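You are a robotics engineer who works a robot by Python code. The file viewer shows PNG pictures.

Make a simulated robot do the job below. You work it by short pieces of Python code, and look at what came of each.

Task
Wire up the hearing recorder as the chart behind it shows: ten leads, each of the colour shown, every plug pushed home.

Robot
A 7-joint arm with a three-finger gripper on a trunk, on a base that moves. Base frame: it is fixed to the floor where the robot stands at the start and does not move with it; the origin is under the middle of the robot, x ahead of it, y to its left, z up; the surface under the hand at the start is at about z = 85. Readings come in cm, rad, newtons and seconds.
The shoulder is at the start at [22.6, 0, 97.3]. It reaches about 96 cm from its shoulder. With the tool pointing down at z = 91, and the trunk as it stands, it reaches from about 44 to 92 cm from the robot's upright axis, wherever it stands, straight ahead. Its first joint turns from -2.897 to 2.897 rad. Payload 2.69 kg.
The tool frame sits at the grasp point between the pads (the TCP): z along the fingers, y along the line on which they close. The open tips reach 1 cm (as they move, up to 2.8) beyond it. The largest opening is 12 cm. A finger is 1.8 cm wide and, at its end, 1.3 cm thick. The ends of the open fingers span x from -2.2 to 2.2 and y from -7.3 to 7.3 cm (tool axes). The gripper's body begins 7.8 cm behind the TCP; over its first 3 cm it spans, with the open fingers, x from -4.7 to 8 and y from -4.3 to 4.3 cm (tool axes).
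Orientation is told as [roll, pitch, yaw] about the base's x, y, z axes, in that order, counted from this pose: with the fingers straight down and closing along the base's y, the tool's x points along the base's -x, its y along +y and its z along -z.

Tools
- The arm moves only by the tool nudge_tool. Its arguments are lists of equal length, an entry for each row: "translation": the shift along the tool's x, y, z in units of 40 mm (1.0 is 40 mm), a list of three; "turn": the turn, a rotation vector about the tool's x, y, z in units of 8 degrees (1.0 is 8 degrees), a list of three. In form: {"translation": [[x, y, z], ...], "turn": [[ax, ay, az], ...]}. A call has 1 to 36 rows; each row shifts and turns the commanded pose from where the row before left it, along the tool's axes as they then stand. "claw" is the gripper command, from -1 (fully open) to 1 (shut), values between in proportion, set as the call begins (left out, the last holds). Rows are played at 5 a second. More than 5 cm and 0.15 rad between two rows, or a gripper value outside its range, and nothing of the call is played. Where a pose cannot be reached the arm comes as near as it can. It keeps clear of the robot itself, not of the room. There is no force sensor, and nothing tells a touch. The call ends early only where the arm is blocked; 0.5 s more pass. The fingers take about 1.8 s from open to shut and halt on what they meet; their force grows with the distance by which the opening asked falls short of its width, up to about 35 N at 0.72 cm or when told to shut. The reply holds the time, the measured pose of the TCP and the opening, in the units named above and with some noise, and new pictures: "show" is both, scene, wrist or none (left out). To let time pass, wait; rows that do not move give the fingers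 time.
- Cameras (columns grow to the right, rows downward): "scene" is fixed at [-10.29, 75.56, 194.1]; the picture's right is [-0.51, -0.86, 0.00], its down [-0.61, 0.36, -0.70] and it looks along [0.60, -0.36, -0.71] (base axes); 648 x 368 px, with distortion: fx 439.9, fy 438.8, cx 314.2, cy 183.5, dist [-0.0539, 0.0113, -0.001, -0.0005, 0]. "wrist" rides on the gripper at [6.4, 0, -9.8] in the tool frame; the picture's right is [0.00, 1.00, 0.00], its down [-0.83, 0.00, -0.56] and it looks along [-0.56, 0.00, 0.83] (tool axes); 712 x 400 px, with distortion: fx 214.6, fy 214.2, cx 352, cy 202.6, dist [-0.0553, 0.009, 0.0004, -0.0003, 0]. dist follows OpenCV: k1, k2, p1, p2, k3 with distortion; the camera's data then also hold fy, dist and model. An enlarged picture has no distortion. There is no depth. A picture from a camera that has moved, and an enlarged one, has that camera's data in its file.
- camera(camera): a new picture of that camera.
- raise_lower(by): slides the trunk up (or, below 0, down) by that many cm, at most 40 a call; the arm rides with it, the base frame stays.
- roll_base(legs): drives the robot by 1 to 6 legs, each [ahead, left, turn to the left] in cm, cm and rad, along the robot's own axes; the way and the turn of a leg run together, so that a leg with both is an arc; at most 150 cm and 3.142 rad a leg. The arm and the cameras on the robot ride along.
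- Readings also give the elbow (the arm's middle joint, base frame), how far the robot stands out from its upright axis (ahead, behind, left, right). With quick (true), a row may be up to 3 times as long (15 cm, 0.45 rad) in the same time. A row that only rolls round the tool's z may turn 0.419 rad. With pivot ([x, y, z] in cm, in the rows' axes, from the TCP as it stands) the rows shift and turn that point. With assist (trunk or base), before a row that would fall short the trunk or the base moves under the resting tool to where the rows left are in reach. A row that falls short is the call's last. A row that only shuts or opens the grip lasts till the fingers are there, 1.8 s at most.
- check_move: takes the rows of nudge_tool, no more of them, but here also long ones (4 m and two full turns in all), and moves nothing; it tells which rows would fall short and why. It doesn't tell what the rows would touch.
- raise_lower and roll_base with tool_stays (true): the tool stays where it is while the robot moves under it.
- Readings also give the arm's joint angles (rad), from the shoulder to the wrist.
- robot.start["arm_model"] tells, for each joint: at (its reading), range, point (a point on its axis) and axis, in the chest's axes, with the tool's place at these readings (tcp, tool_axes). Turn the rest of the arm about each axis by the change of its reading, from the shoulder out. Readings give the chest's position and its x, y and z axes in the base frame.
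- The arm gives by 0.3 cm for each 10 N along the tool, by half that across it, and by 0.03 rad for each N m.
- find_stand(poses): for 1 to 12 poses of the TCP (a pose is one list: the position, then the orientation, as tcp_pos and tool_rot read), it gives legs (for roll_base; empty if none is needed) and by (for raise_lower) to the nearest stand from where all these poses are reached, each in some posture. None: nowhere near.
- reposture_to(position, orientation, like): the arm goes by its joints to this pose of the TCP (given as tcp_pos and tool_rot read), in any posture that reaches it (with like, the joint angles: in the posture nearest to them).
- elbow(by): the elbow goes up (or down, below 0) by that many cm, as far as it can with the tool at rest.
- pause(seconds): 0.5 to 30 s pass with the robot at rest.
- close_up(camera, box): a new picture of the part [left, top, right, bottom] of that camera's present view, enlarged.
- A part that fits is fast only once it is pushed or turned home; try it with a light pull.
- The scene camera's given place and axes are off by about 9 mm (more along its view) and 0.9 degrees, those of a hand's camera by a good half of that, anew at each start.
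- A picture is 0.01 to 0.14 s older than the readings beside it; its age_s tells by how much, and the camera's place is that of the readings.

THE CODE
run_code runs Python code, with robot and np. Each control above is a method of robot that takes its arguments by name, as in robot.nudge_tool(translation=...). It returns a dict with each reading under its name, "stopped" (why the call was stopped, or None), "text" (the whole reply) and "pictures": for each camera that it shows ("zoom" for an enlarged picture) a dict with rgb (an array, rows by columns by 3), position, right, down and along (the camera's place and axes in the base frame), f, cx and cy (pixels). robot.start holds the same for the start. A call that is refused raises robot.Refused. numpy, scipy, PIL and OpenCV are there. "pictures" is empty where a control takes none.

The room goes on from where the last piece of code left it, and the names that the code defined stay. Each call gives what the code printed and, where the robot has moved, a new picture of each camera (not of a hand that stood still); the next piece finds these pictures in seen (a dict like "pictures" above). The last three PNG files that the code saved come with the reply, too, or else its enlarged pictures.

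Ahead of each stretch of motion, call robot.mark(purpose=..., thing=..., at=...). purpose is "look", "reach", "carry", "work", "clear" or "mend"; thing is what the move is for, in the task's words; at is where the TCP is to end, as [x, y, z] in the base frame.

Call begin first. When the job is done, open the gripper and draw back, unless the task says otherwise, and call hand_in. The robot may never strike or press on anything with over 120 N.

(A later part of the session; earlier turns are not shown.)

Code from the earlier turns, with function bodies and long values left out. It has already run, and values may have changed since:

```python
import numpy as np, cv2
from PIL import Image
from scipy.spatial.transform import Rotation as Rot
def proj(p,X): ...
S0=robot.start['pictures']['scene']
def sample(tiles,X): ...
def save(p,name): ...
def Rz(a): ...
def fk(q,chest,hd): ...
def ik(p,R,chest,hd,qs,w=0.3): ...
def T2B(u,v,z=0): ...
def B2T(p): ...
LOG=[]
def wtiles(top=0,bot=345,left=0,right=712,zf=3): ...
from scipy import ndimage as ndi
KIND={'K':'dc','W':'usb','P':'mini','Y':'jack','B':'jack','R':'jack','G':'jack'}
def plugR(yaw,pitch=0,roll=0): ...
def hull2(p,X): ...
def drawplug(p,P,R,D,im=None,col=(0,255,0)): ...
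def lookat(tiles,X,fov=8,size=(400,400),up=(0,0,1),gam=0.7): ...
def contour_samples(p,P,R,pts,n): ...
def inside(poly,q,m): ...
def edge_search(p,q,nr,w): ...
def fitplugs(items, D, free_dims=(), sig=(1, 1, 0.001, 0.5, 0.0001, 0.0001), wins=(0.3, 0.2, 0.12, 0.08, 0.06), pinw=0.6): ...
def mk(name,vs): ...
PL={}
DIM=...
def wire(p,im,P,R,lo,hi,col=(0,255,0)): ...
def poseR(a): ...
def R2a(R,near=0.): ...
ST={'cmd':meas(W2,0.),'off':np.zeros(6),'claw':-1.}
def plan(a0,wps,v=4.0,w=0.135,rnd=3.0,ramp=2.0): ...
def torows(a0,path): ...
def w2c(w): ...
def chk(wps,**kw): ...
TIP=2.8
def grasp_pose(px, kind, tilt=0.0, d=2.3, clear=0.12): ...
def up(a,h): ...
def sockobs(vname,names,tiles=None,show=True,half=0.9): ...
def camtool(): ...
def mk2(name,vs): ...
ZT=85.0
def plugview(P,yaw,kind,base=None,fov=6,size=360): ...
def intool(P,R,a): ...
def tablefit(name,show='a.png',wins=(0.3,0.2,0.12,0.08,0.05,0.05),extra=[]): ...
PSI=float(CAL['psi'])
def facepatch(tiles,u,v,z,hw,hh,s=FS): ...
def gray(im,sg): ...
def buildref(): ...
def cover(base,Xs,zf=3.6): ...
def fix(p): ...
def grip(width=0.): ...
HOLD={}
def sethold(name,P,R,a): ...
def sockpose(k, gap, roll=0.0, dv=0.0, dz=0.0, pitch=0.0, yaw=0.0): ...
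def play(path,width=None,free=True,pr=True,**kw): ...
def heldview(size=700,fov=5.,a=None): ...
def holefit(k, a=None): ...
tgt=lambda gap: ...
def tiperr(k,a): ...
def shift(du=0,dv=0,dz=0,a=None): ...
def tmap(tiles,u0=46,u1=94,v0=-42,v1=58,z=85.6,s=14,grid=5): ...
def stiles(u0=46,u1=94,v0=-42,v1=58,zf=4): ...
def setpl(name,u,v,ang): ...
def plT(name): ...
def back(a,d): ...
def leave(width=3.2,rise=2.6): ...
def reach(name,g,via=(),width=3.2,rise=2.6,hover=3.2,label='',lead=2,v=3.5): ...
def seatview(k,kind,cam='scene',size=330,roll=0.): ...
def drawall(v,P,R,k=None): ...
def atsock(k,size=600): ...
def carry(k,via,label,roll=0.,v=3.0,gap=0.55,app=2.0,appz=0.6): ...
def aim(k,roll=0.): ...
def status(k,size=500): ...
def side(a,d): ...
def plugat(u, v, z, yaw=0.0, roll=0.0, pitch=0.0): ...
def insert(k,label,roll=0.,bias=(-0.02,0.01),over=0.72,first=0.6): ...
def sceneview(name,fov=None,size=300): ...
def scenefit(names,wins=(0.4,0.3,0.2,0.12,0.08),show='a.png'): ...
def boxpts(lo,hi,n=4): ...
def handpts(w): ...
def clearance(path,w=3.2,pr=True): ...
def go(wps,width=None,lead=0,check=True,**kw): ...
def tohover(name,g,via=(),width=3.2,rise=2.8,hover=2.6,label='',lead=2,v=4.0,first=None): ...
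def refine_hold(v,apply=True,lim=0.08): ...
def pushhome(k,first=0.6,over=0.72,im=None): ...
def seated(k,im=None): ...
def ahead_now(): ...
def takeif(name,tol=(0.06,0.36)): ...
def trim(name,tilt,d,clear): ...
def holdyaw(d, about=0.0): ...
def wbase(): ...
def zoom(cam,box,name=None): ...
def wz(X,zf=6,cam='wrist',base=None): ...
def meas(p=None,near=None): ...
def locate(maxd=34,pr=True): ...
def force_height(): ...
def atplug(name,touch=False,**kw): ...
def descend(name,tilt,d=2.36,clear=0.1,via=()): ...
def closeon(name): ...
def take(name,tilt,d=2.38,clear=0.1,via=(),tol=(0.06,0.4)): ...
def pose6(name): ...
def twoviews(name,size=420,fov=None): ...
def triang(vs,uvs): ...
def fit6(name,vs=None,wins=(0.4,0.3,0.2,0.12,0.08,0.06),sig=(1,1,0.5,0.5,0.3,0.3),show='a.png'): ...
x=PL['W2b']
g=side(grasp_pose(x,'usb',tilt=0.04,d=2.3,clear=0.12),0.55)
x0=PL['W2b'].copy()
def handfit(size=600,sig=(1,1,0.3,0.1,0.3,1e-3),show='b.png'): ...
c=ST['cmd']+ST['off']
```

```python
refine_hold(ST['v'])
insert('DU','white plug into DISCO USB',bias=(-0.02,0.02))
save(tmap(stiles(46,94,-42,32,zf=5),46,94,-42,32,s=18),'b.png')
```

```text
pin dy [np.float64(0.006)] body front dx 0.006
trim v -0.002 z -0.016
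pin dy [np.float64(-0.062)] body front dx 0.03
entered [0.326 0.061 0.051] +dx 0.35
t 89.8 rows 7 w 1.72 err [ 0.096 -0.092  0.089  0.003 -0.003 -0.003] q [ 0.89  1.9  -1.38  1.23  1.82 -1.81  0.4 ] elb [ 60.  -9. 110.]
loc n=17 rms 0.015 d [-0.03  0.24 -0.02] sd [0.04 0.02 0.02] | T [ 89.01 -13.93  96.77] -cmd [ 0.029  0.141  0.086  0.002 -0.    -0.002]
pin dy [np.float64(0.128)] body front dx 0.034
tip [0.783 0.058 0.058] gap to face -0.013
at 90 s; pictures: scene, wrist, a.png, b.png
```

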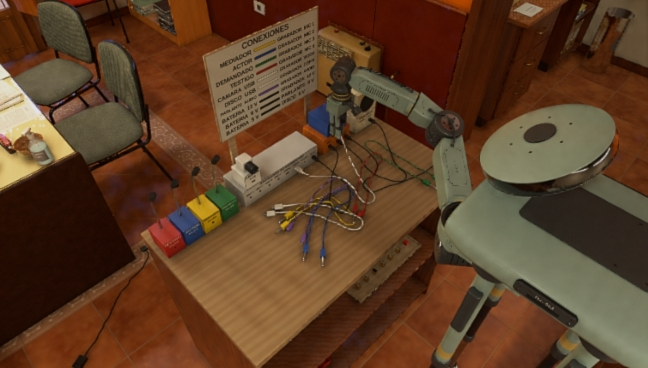

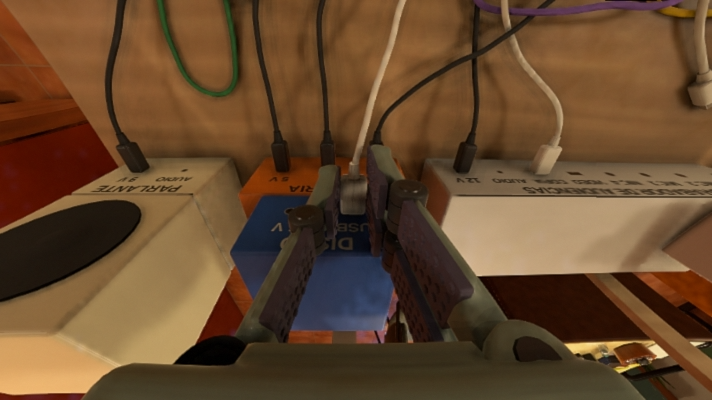

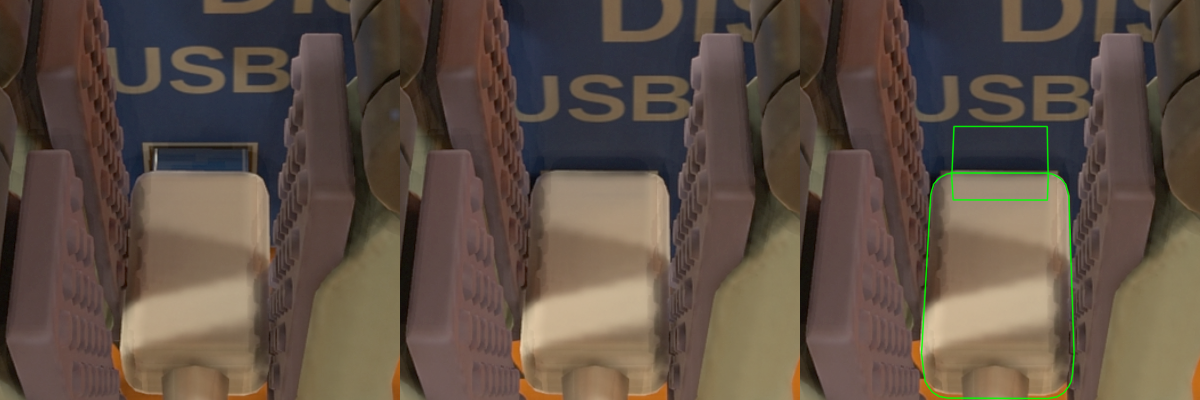

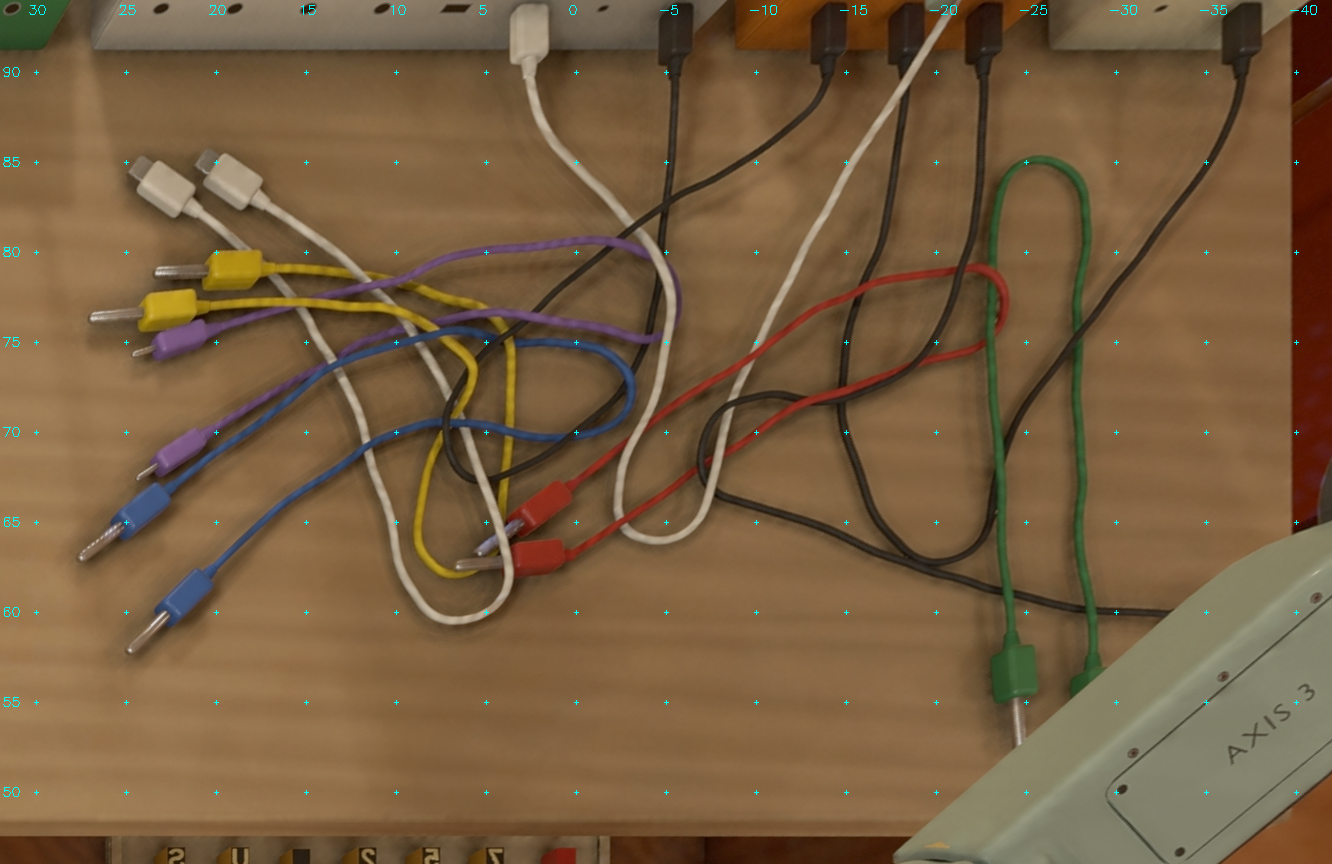

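```python
setpl('W1a',84.2,23.9,54); setpl('W1b',84.6,20.2,54); setpl('Ya',78.9,20.6,90); setpl('Yb',76.5,24.2,96); setpl('Pa',74.6,23.3,108); setpl('Pb',68.3,23.3,128); setpl('Ba',64.8,25.5,130); setpl('Bb',59.8,23.0,140)
scenefit(['W1a','W1b','Ya','Yb'],show='a.png'); scenefit(['Pa','Pb','Ba','Bb'],show='b.png')
def footprint(im,a,w,u1,v1,s,col=(255,0,255)):
    Rt=poseR(a); h=w/2
    for (x0,x1,y0,y1) in ((0.4,2.2,h,h+1.3),(-2.2,-0.4,h,h+1.3),(-0.9,0.9,-h-1.3,-h)):
        X=np.array([B2T(a[:3]+Rt@np.array([x,y,2.8])) for x,y in((x0,y0),(x1,y0),(x1,y1),(x0,y1))])
        cv2.polylines(im,[(np.c_[(v1-X[:,1])*s,(u1-X[:,0])*s]*16).astype(np.int32)],True,col,1,cv2.LINE_AA,4)
def outline(im,name,u1,v1,s,col=(0,255,0)):
    P,R=pose6(name); D=DIM[KIND[name[0]]]
    for (x0,x1,h) in ((-D['L'],0,D['W']/2),(0,D['pl'],D['pw']/2),(-D['L']-1.2,-D['L'],0.35)):
        X=np.array([B2T(P+R@np.array([x,y,0])) for x,y in((x0,-h),(x1,-h),(x1,h),(x0,h))])
        cv2.polylines(im,[(np.c_[(v1-X[:,1])*s,(u1-X[:,0])*s]*16).astype(np.int32)],True,col,1,cv2.LINE_AA,4)
ts=stiles(70,90,8,30,zf=6); im=tmap(ts,70,90,8,30,z=85.4,s=36)
for n in ('W1a','W1b','Ya','Yb','Pa'): outline(im,n,90,30,36)
im2=im.copy()
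footprint(im,side(grasp_pose(PL['W1a'],'usb',0.04,2.35),0.25),2.5,90,30,36); footprint(im2,side(grasp_pose(PL['W1b'],'usb',0.04,2.35),-0.25),2.5,90,30,36)
save(np.hstack([im,im2]),'c.png')
```

```text
W1a [84.397 23.884 54.598] moved [0.195 0.034 0.01 ] res 0.005
W1b [84.772 20.197 55.437] moved [0.167 0.041 0.025] res 0.004
Ya [78.829 20.499 91.175] moved [-0.043 -0.116  0.021] res 0.014
Yb [76.655 24.153 97.082] moved [ 0.162 -0.006  0.019] res 0.018
Pa [ 74.72   23.374 107.475] moved [ 0.097  0.102 -0.009] res 0.015
Pb [ 68.148  23.272 122.653] moved [-0.14  -0.065 -0.093] res 0.015
Ba [ 64.7    25.36  128.294] moved [-0.061 -0.16  -0.03 ] res 0.019
Bb [ 59.762  22.858 135.573] moved [-0.001 -0.147 -0.077] res 0.019
at 90 s; pictures: a.png, b.png, c.png
```

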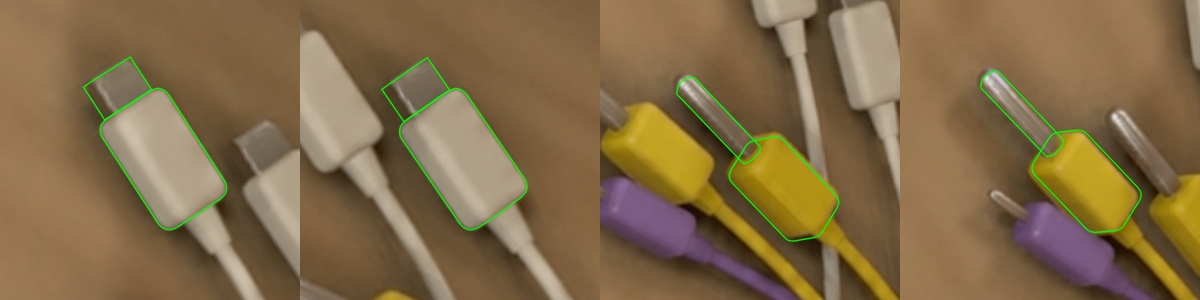

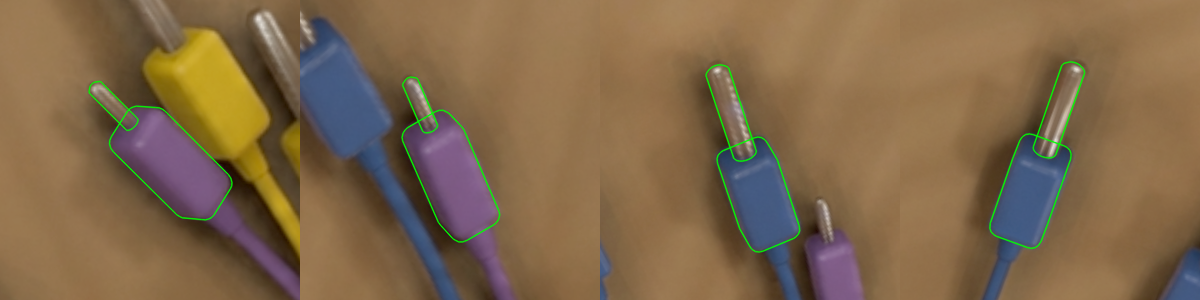

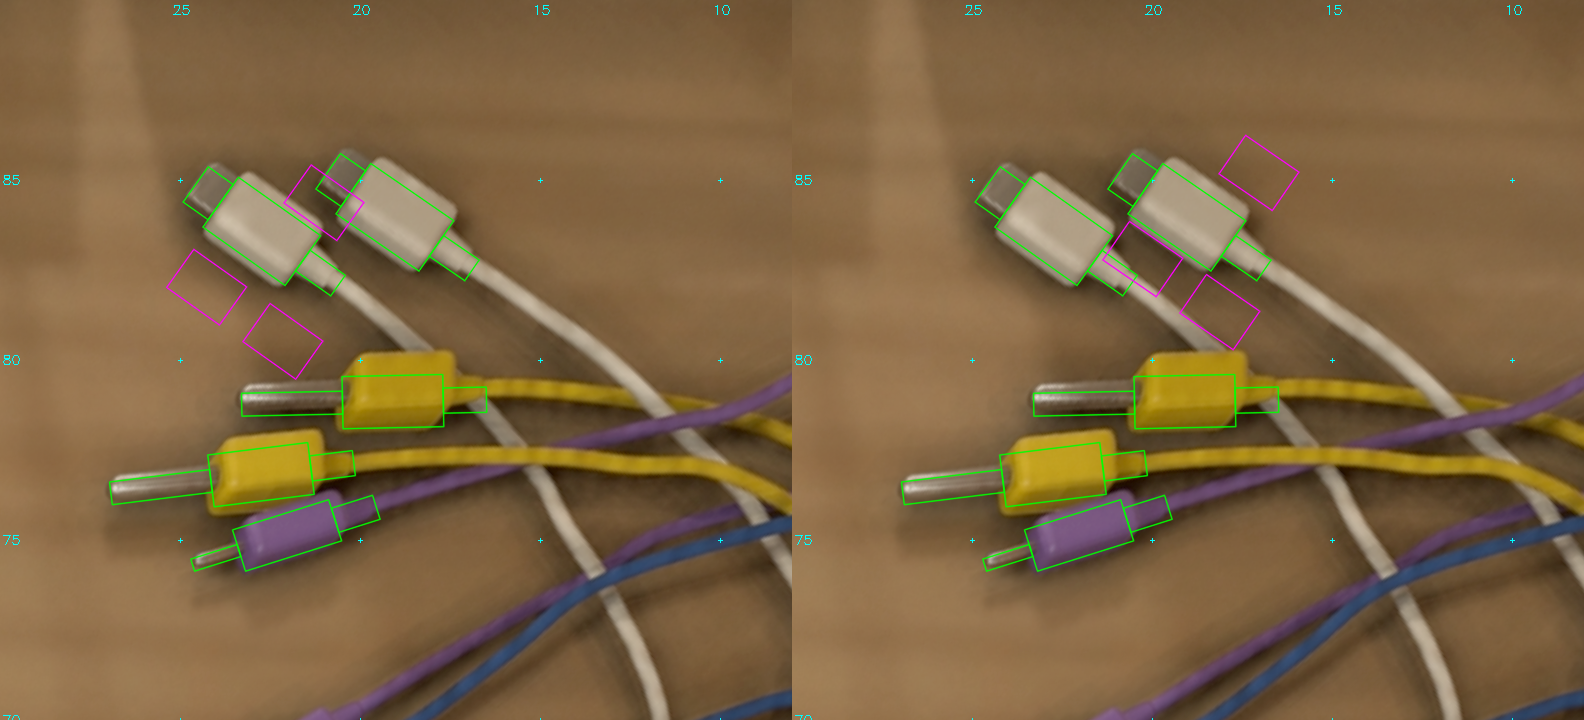

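```python
g=side(grasp_pose(PL['W1b'],'usb',tilt=0.04,d=2.36,clear=0.12),-0.27); print(g)
c=ST['cmd']+ST['off']; m=up(back(c,4),3.0); m[:2]+=T2B(0,10)[:2]; m[3]+=0.3
ST['off']=np.array([0.04,0.08,0.06,0,0,0])
a=tohover('W1b',g,via=[m],width=2.5,hover=2.0,label='second white lead, plug for GRABADOR VIDEO',first=back(up(c,2.4),0.6))
tablefit('W1a',show='b.png'); print(plT('W1a'))
```

```text
[76.272 38.659 88.006  1.224  0.04   0.   ]
clear [(('fing', 'disc'), 0.4, 0), (('fing', 'bat'), 2.37, 0), (('bump', 'lens'), 2.62, 11)]
t 93.3 rows 14 w 2.46 err [ 0.362 -0.058 -0.179 -0.001 -0.004  0.003] q [ 0.46  1.82 -1.42  1.52  1.82 -1.7   0.12] elb [ 65.   4. 107.]
loc n=11 rms 0.010 d [-0.22  0.19 -0.  ] sd [0.03 0.02 0.03] | T [83.65 17.95 89.75] -cmd [ 0.113  0.037 -0.2   -0.004 -0.007  0.002]
W1b moved [ 0.029 -0.031 -0.001] res 0.003
[84.792 20.16  55.389]
W1a moved [ 0.052 -0.075  0.006] res 0.009
[84.429 23.798 54.923]
at 93 s; pictures: scene, wrist, a.png, b.png
```

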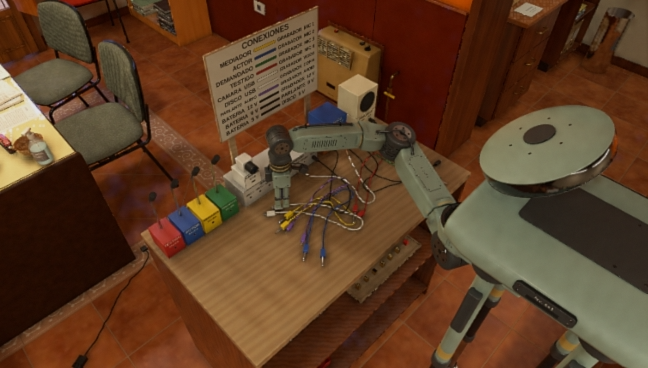

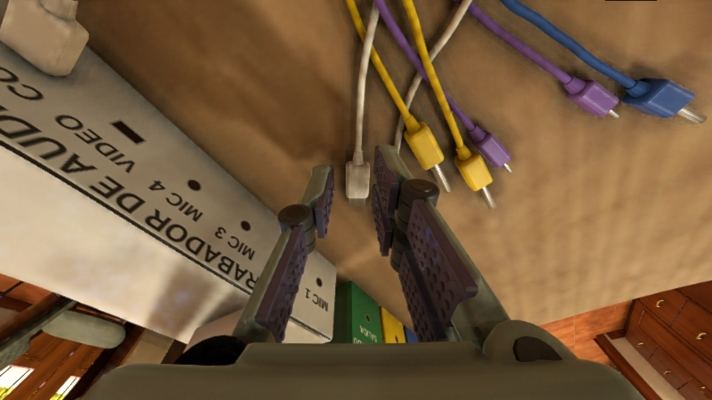

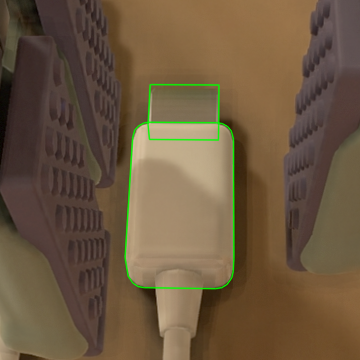

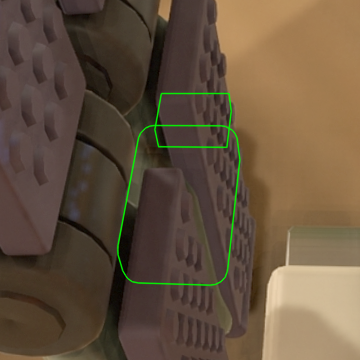

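```python
def descend(name,tilt,d=2.36,clear=0.1,via=(),sd=0.,offz=None):
    g=side(grasp_pose(PL[name],KIND[name[0]],tilt=tilt,d=d,clear=clear),sd); o=(ST['loc']-ST['cmd'])[:3].copy(); o[2]=0.5*o[2]+0.05 if offz is None else offz
    ST['off']=np.r_[o,0,0,0]; go(list(via)+[g],v=0.9,ramp=1.3); return atplug(name,touch=clear<0.0)
descend('W1b',0.04,d=2.38,clear=0.1,sd=-0.25); print(ahead_now())
```

```text
clear [(('bump', 'lens'), 2.6, 0), (('palm', 'cam'), 3.6, 0), (('palm', 'lens'), 3.86, 0)]
t 94.5 rows 4 w 2.46 err [ 0.094 -0.12  -0.286  0.    -0.005  0.004] q [ 0.47  1.8  -1.44  1.55  1.79 -1.67  0.14] elb [ 65.   4. 106.]
loc n=10 rms 0.011 d [-0.1   0.19  0.18] sd [0.03 0.02 0.03] | T [83.45 17.98 87.92] -cmd [-0.013  0.014 -0.115 -0.005 -0.006  0.003]
W1b moved [-0.008  0.003 -0.002] res 0.005
plug in tool [-2.473  0.152  2.507] yaw 0.003
(0.2649037089577437, 0.04859322866089144)
at 95 s; pictures: scene, wrist, a.png
```

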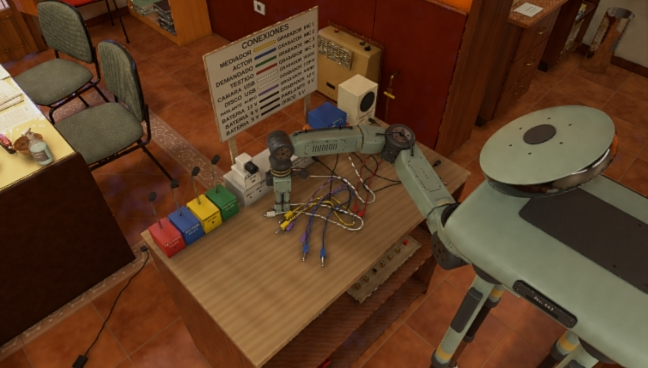

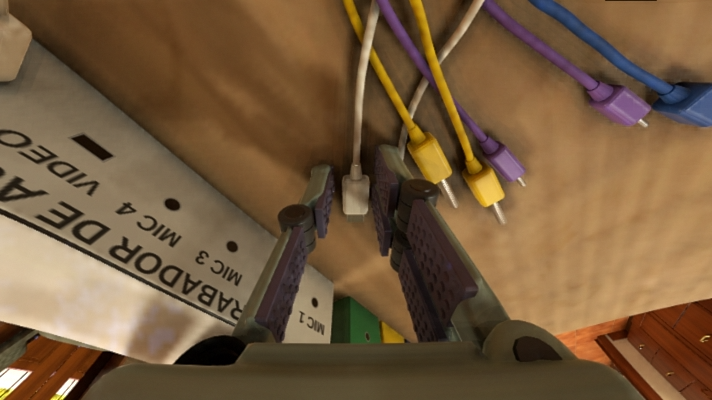

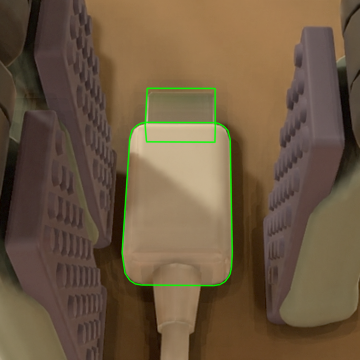

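```python
closeon('W1b'); save(np.array(Image.open('a.png'))[::2,::2],'b.png')
ST['off']=np.array([0.03,0.08,0.0,0,0,0])
a=carry('VID',[plugat(85.3,19.5,88,50),plugat(87.5,12.5,88.8,15)],'second white lead, plug for GRABADOR VIDEO',app=1.5,appz=0.3)
refine_hold(ST['v'],False)
```

```text
hold [-2.473  0.152  2.507] ypr [ 0.003  0.034 -0.003]
pin dy [np.float64(0.006)] body front dx -0.034
t 95.5 width 1.71 None
hold [-2.474  0.153  2.502] ypr [ 0.003  0.034 -0.003]
hand moved [ 0.    -0.001 -0.004]
pin dy [np.float64(0.008)] body front dx -0.038
clear [(('fing', 'rec'), 1.67, 10), (('bump', 'lens'), 2.56, 1), (('bump', 'cam'), 3.56, 2)]
t 98.2 rows 11 w 1.71 err [-0.002 -0.155 -0.075 -0.002 -0.004 -0.001] q [ 0.61  1.88 -1.48  1.45  1.85 -1.67  0.87] elb [ 64.  -1. 109.]
loc n=16 rms 0.011 d [-0.03  0.16  0.06] sd [0.02 0.01 0.02] | T [87.49  8.23 90.5 ] -cmd [-0.076 -0.035 -0.023 -0.003 -0.004 -0.003]
hole [0.023 0.017 0.001 0.003] tip [-0.693 -0.102 -0.038]
pin dy [np.float64(0.008)] body front dx -0.042
at 98 s; pictures: scene, wrist, b.png, a.png
```

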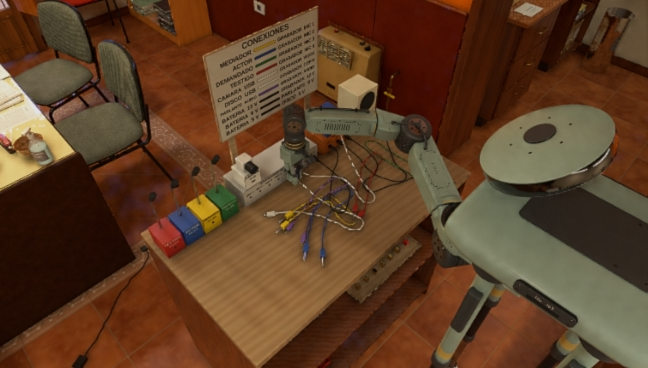

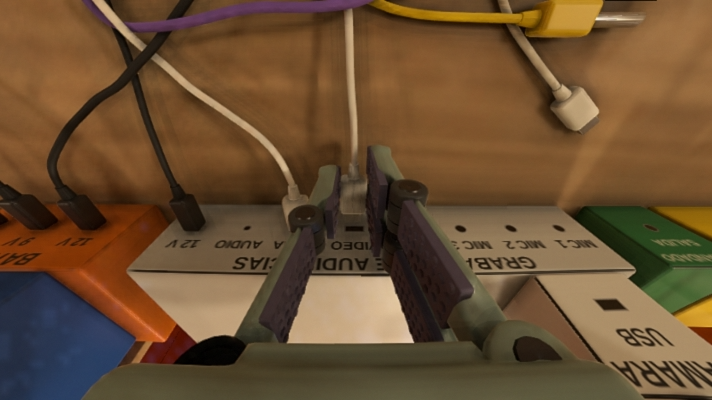

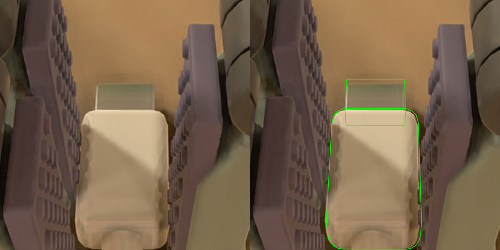

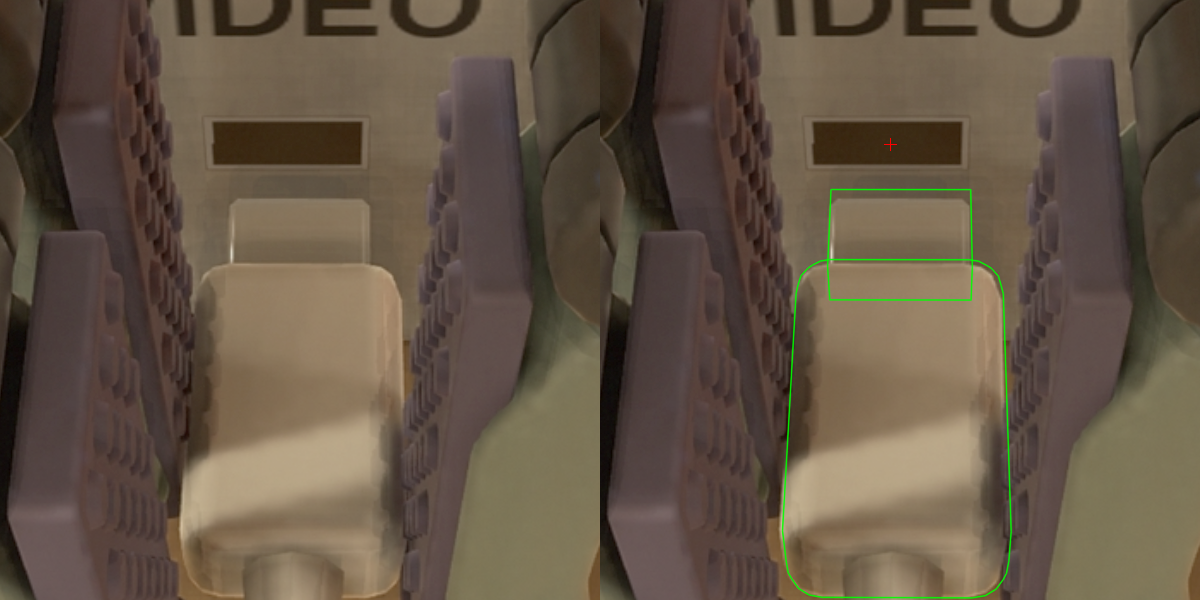

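```python
refine_hold(ST['v'])
insert('VID','white plug into GRABADOR VIDEO',bias=(-0.02,0.02))
ts=stiles(54,92,-16,30,zf=6); save(tmap(ts,54,92,-16,30,s=28),'b.png')
```

```text
pin dy [np.float64(0.008)] body front dx -0.042
trim v 0.117 z 0.055
pin dy [np.float64(-0.022)] body front dx 0.002
entered [ 0.385  0.057 -0.017] +dx 0.42
t 100.9 rows 7 w 1.71 err [ 0.076 -0.015 -0.103 -0.001  0.001  0.002] q [ 0.58  1.87 -1.48  1.39  1.82 -1.68  0.84] elb [ 64.   0. 108.]
loc n=14 rms 0.013 d [-0.05  0.1   0.03] sd [0.02 0.02 0.02] | T [88.99  8.36 90.51] -cmd [ 0.003  0.04  -0.076 -0.003  0.     0.001]
pin dy [np.float64(0.016)] body front dx 0.014
tip [ 0.836  0.065 -0.001] gap to face 0.001
at 101 s; pictures: scene, wrist, a.png, b.png
```

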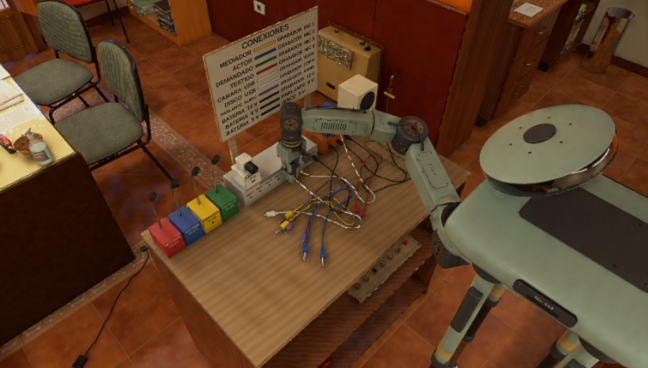

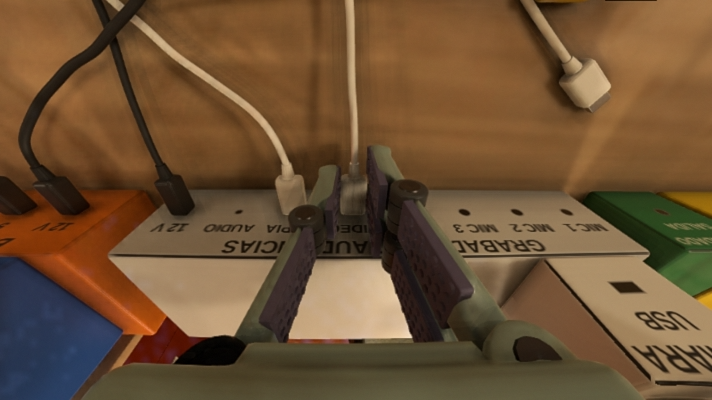

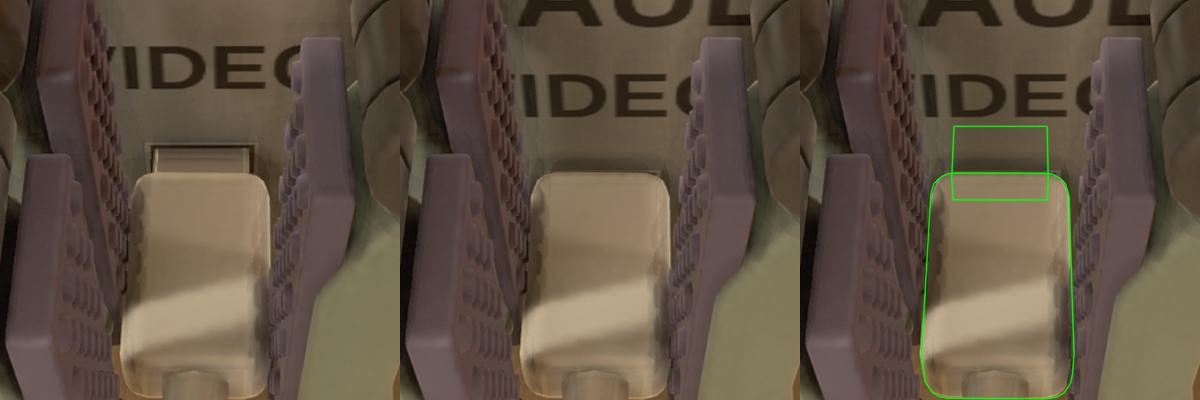

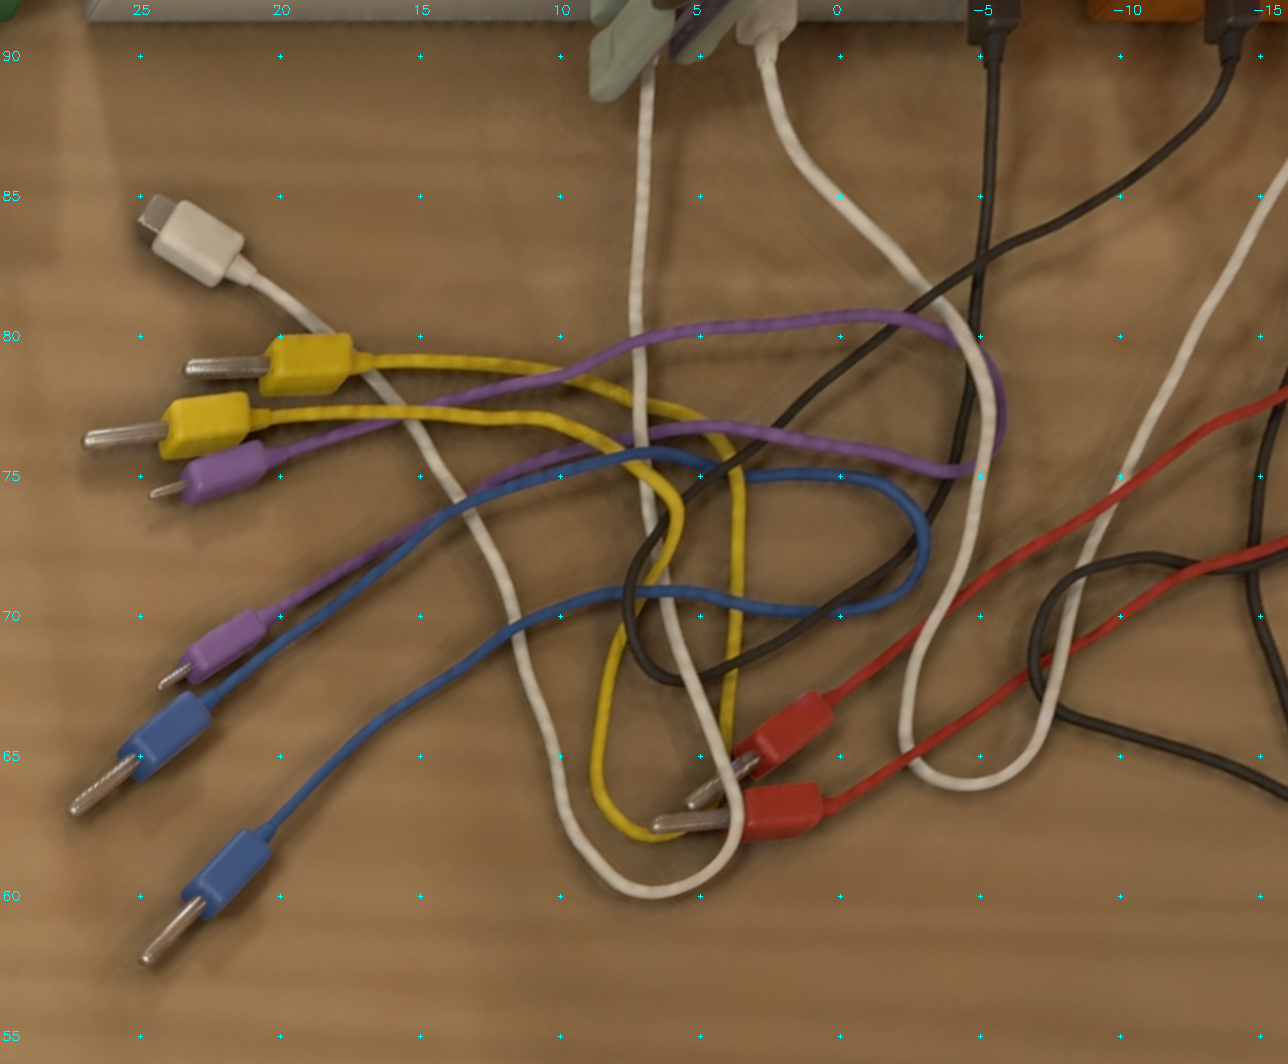

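```python
def colmask(im,c):
    f=im.astype(float)+1; r,g,b=f[...,0],f[...,1],f[...,2]
    return {'P':(b>g*1.08)&(r>g*1.1),'G':(g>r*1.15)&(g>b*1.1),'R':(r>g*2.4)&(r>b*2.4),'B':(b>r*1.25)}[c]
def cord3d(c,u,v,direction,half=2.5,wt=None,st=None):
    # cord of colour c near (u,v): intersect the two cameras' sight planes in the cross-section normal to 'direction' (deg)
    t=np.array([np.cos(np.radians(direction)),np.sin(np.radians(direction))]); n=np.array([-t[1],t[0]])
    X0=T2B(u,v,86.2); wt=wt or [fix(wz(X0,3))]; st=st or [fix(wz(X0,6,cam='scene'))]
    ss=np.arange(-half,half,0.04); zs=np.arange(90,84.9,-0.04)
    X=np.stack(np.broadcast_arrays(u+ss[None]*n[0],v+ss[None]*n[1],zs[:,None]),-1)@Rz(PSI).T
    m=colmask(sample(wt,X),c)&colmask(sample(st,X),c); lab,k=ndi.label(m); out=[]
    for i in range(1,k+1):
        ii,jj=np.nonzero(lab==i)
        if len(ii)>15: out.append(np.array([u+ss[jj].mean()*n[0],v+ss[jj].mean()*n[1],zs[ii].mean()]).round(2))
    return out
for v_ in (6,4,2,0.5): print(v_,cord3d('P',79.5,v_,90,2.0))
save(tmap(wtiles(0,150,60,520,zf=2.5),74,92,-10,16,z=86.8,s=30),'a.png')
```

```text
6 []
4 []
2 []
0.5 []
at 101 s; pictures: a.png
```

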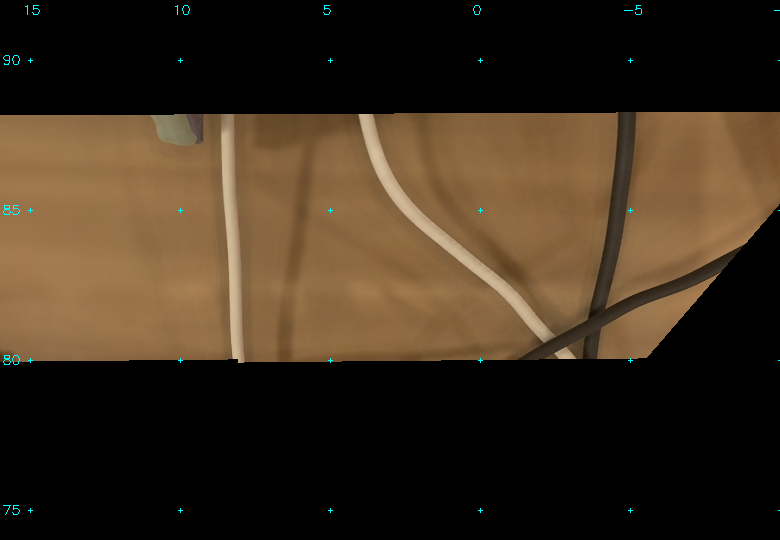

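```python
def tipat(u,v,z,yaw,tilt=0.,roll=0.):
    # pose with the middle of the finger ends at table-frame (u,v,z); angles in degrees
    a=np.r_[0,0,0,PSI+np.radians(yaw),np.radians(tilt),np.radians(roll)]; a[:3]=T2B(u,v,z)-TIP*poseR(a)[:,2]; return a
def chestnow():
    d=LOG[-1]; return np.array(d['chest position']),np.arctan2(d['chest axes'][0][1],d['chest axes'][0][0])
def ikpath(wps,chest=None,hd=None,q=None):
    c0,h0=chestnow(); chest=c0 if chest is None else chest; hd=h0 if hd is None else hd; q=np.array(LOG[-1]['joint angles']) if q is None else q
    for a in wps:
        q,e=ik(a[:3],poseR(a),chest,hd,q); print(B2T(a[:3]).round(0),q.round(2),'err %.2f'%e,'elbow',B2T(fk(q,chest,hd)[2][3]).round(0))
W=[tipat(79.3,3.8,86.6,92),tipat(79,-1,93,92),tipat(77,-15,100,92,0,-5),tipat(73,-26,109,90,0,-18),tipat(64,-24,120,90,0,-38),tipat(57,-16,122,90,0,-42),tipat(56,0,113,90,0,-28),tipat(56,12,98,90,0,-8),tipat(56,17,86.5,90,0,0)]
ikpath(W); print(B2T(chestnow()[0]))
```

```text
[79.  4. 89.] [ 0.83  1.74 -1.3   1.79  1.8  -1.79 -0.6 ] err 0.00 elbow [ 58. -24. 104.]
[79. -1. 96.] [ 0.9   1.8  -1.2   1.72  1.87 -1.89 -0.7 ] err 0.00 elbow [ 55. -25. 107.]
[ 77. -15. 103.] [ 1.17  1.82 -1.03  1.65  1.85 -2.   -1.  ] err 0.00 elbow [ 48. -31. 108.]
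[ 72. -26. 112.] [ 1.4   1.84 -0.81  1.57  1.79 -2.   -1.24] err 0.00 elbow [ 40. -33. 109.]
[ 62. -24. 122.] [ 1.58  1.83 -0.44  1.73  1.87 -1.97 -1.15] err 0.00 elbow [ 32. -34. 110.]
[ 55. -16. 124.] [ 1.67  1.88 -0.25  1.9   2.06 -1.97 -0.92] err 0.00 elbow [ 29. -33. 112.]
[ 55.  -0. 115.] [ 1.62  2.12 -0.35  2.14  2.36 -1.76 -0.51] err 0.00 elbow [ 31. -29. 119.]
[ 56.  12. 101.] [ 1.05  2.16 -0.83  2.29  2.34 -1.61 -0.07] err 0.00 elbow [ 48. -24. 119.]
[56. 17. 89.] [ 0.78  2.14 -1.24  2.37  2.2  -1.38  0.05] err 0.00 elbow [ 55. -19. 118.]
[21.428 -0.14  97.39 ]
at 101 s; pictures: none, as the robot has not moved
```

```python
h=tipat(79.2,3.8,89.3,93)
robot.mark(purpose='reach',thing='purple lead, to draw it out of the pile',at=tipat(79.2,3.8,86.6,93)[:3].tolist())
c=ST['cmd']+ST['off']; m=up(back(c,4),3.4); m[3]+=0.5
go([back(up(c,2.4),0.5),m,h],width=2.7,lead=2,v=[2,3,3],ramp=1.8)
a=locate()
for v_ in (6,3.8,1.5,0): print(v_,cord3d('P',79.3,v_,90,1.8))
save(tmap(wtiles(60,300,230,480,zf=3),72,86,-6,14,z=87.1,s=40),'a.png')
```

```text
clear [(('fing', 'rec'), 0.36, 0), (('palm', 'cam'), 6.66, 0), (('palm', 'rec'), 7.24, 0)]
t 104.9 rows 17 w 2.65 err [ 0.035 -0.09  -0.03  -0.    -0.002 -0.003] q [ 0.84  1.82 -1.3   1.76  1.87 -1.78 -0.64] elb [ 61.  -8. 107.]
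loc n=15 rms 0.013 d [-0.13  0.21  0.07] sd [0.04 0.02 0.04] | T [79.06  3.84 92.13] -cmd [-0.117  0.08   0.034 -0.002 -0.002 -0.004]
6 [array([79.06,  6.  , 87.34])]
3.8 []
1.5 []
0 []
at 105 s; pictures: scene, wrist, a.png
```

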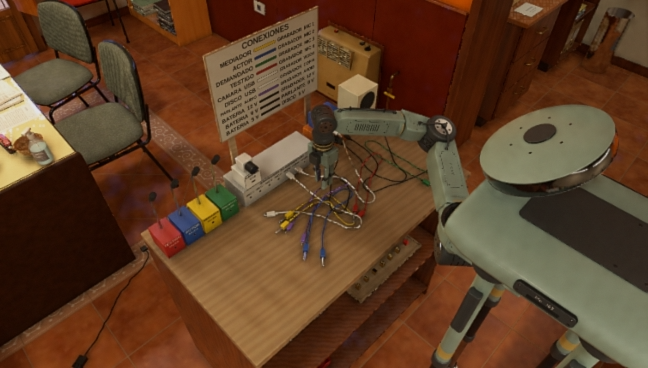

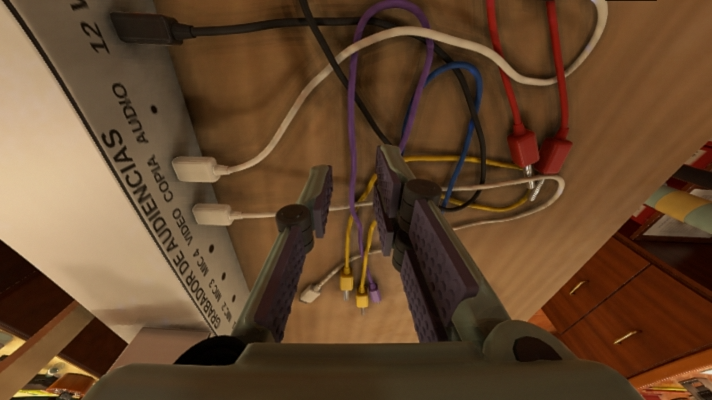

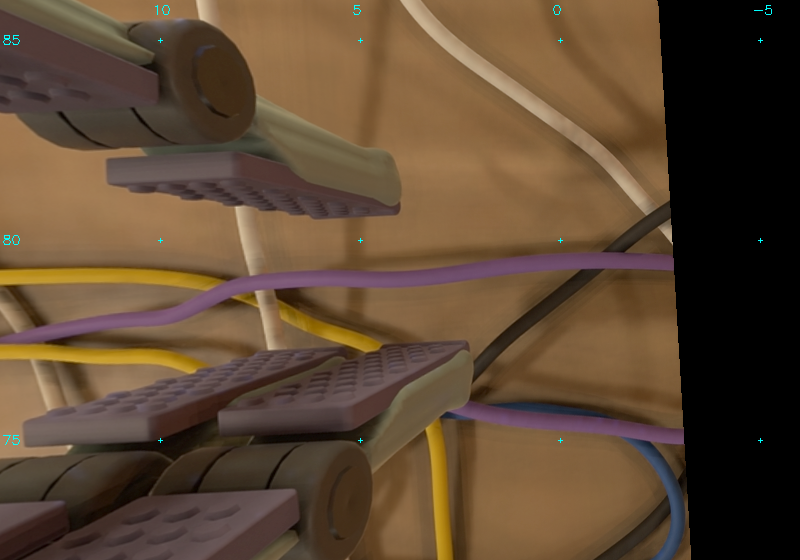

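```python
ST['off']=np.r_[(ST['loc']-ST['cmd'])[:3],0,0,0]
go([tipat(79.6,4.6,88.3,92),tipat(79.6,4.6,86.55,92)],v=1.2,ramp=1.2)
grip(0.)
locate()
```

```text
clear [(('fing', 'rec'), 8.65, 3)]
t 106.1 rows 4 w 2.65 err [ 0.025  0.038  0.022  0.    -0.     0.   ] q [ 0.82  1.79 -1.35  1.77  1.83 -1.74 -0.61] elb [ 62.  -8. 106.]
t 107.1 width 0.21 None
loc n=12 rms 0.012 d [-0.19  0.07  0.07] sd [0.04 0.02 0.04] | T [79.57  4.54 89.37] -cmd [-0.135  0.009  0.055 -0.004 -0.005  0.   ]
at 107 s; pictures: scene, wrist, 889_zoom.png, 890_zoom.png, 891_zoom.png
```

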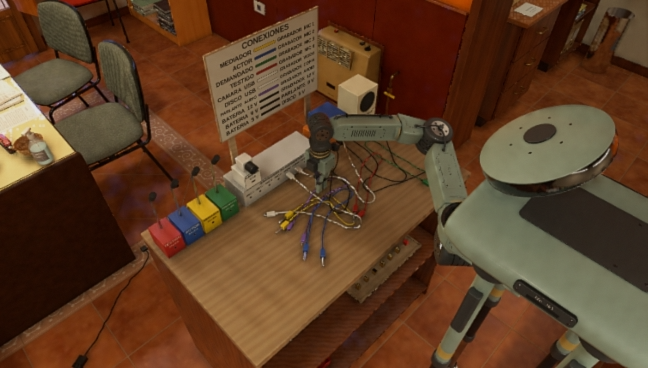

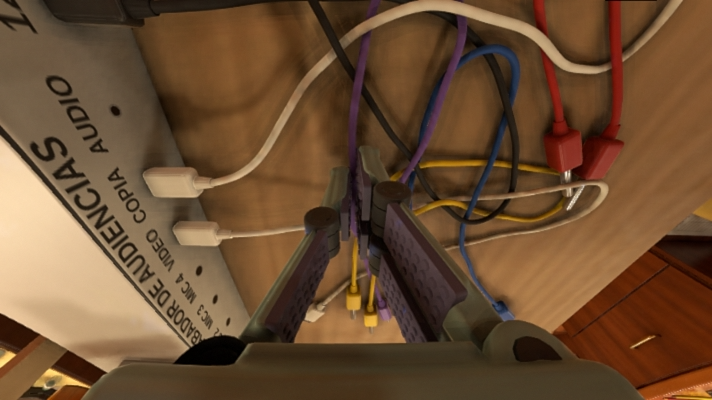

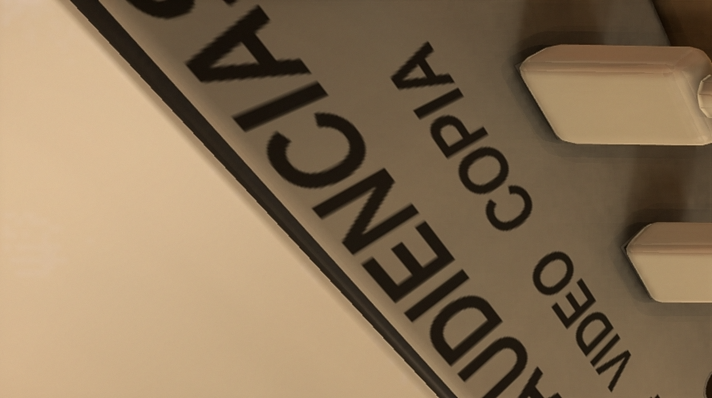

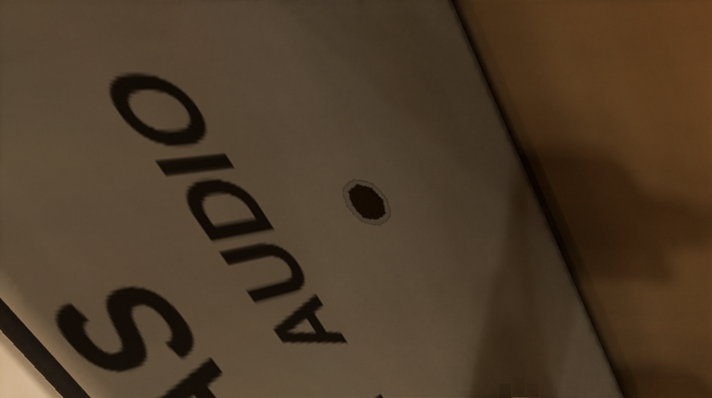

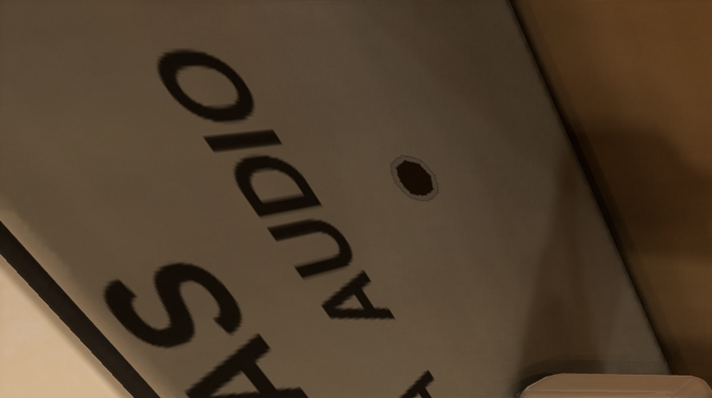

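```python
robot.mark(purpose='work',thing='purple lead, drawn out of the pile',at=tipat(77,-13,98,92,0,-12)[:3].tolist())
ST['off']=np.array([0.,0.05,0.03,0,0,0])
go([tipat(79.3,1.5,91.5,92),tipat(78,-6,95,92,0,-5),tipat(77,-13,98,92,0,-12)],v=2.0,ramp=1.8)
def sv(u=74,v=5,z=88,fov=62,size=(1100,800),zf=3.5):
    p=fix(S0); c=T2B(u,v,z); uv=proj(p,c); sc=p['f']/np.linalg.norm(c-p['position']); hw=fov/2*sc*1.15; hh=hw*size[1]/size[0]*1.15
    w=int(648/zf); h=int(368/zf); ts=[]
    for t in np.linspace(uv[1]-hh,max(uv[1]+hh-h,uv[1]-hh),int(np.ceil(2*hh/(h-8)))):
        for l in np.linspace(uv[0]-hw,max(uv[0]+hw-w,uv[0]-hw),int(np.ceil(2*hw/(w-8)))):
            l=int(np.clip(l,0,648-w)); tt=int(np.clip(t,0,368-h)); ts.append(zoom('scene',[l,tt,l+w,tt+h]))
    return lookat(ts,c,fov,size)
save(sv(),'a.png')
```

```text
clear [(('fing', 'rec'), 8.6, 0)]
t 110.1 rows 13 w 0.21 err [-0.04   0.06  -0.121  0.002  0.001  0.004] q [ 1.28  1.86 -1.09  1.82  1.87 -1.77 -0.96] elb [ 51. -20. 109.]
at 110 s; pictures: scene, wrist, a.png
```

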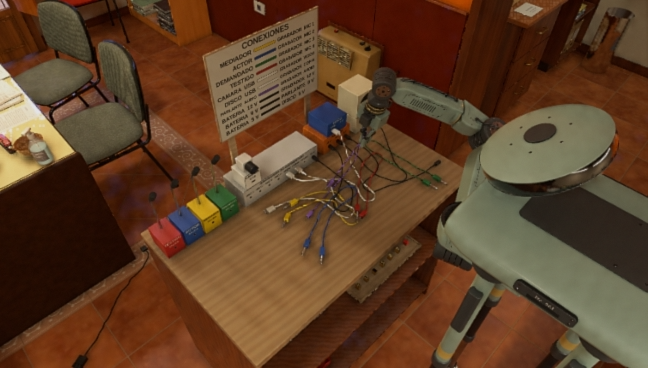

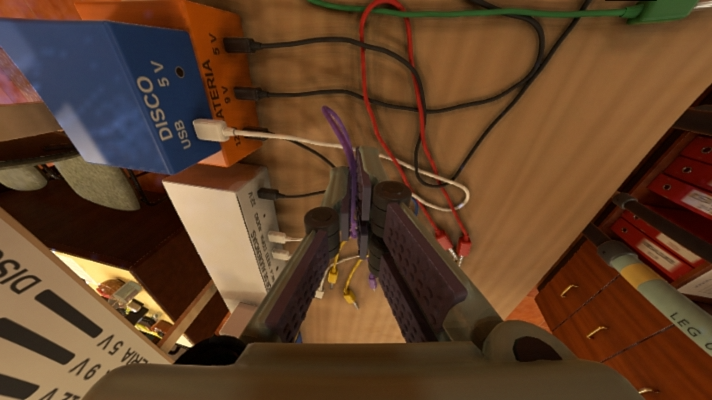

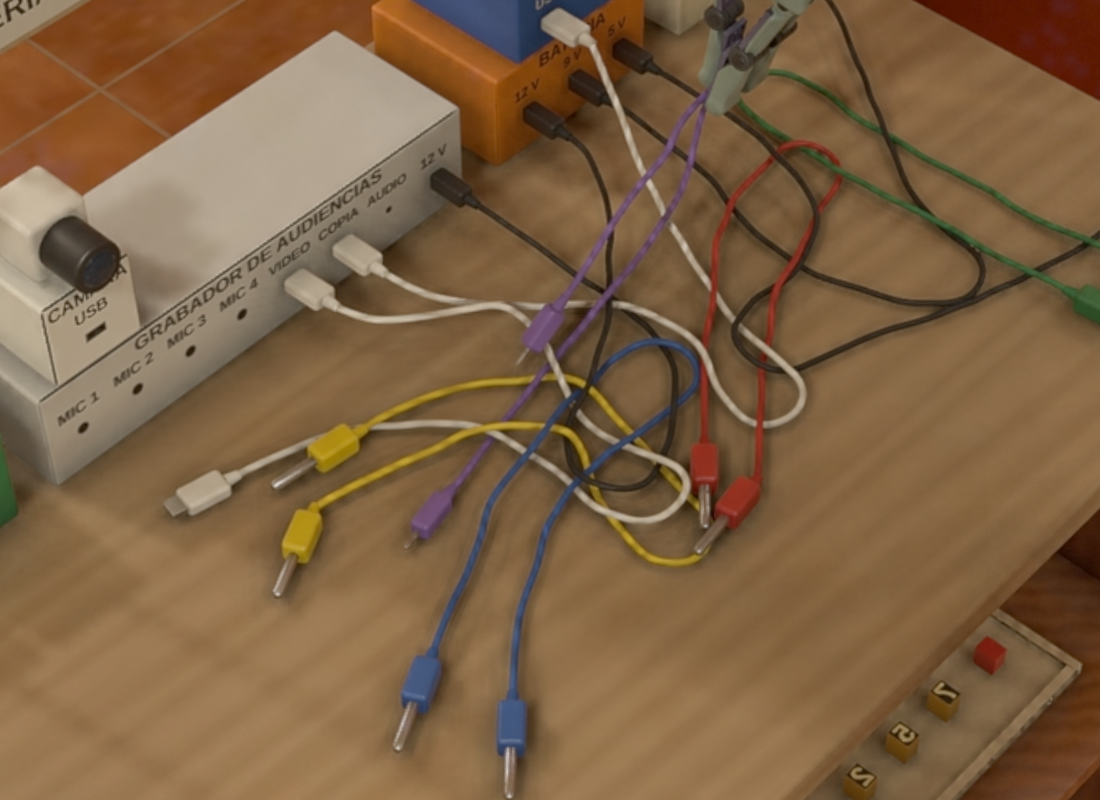

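```python
go([tipat(75,-20,103,91,0,-20),tipat(72,-26,109,90,0,-28)],v=1.8,ramp=1.8)
save(sv(72,-3,92,66),'a.png')
```

```text
clear []
t 113.2 rows 12 w 0.21 err [-0.022 -0.184  0.07   0.002 -0.004 -0.001] q [ 1.57  1.82 -0.8   1.74  1.83 -1.79 -1.23] elb [ 42. -25. 109.]
at 115 s; pictures: scene, wrist, a.png
```

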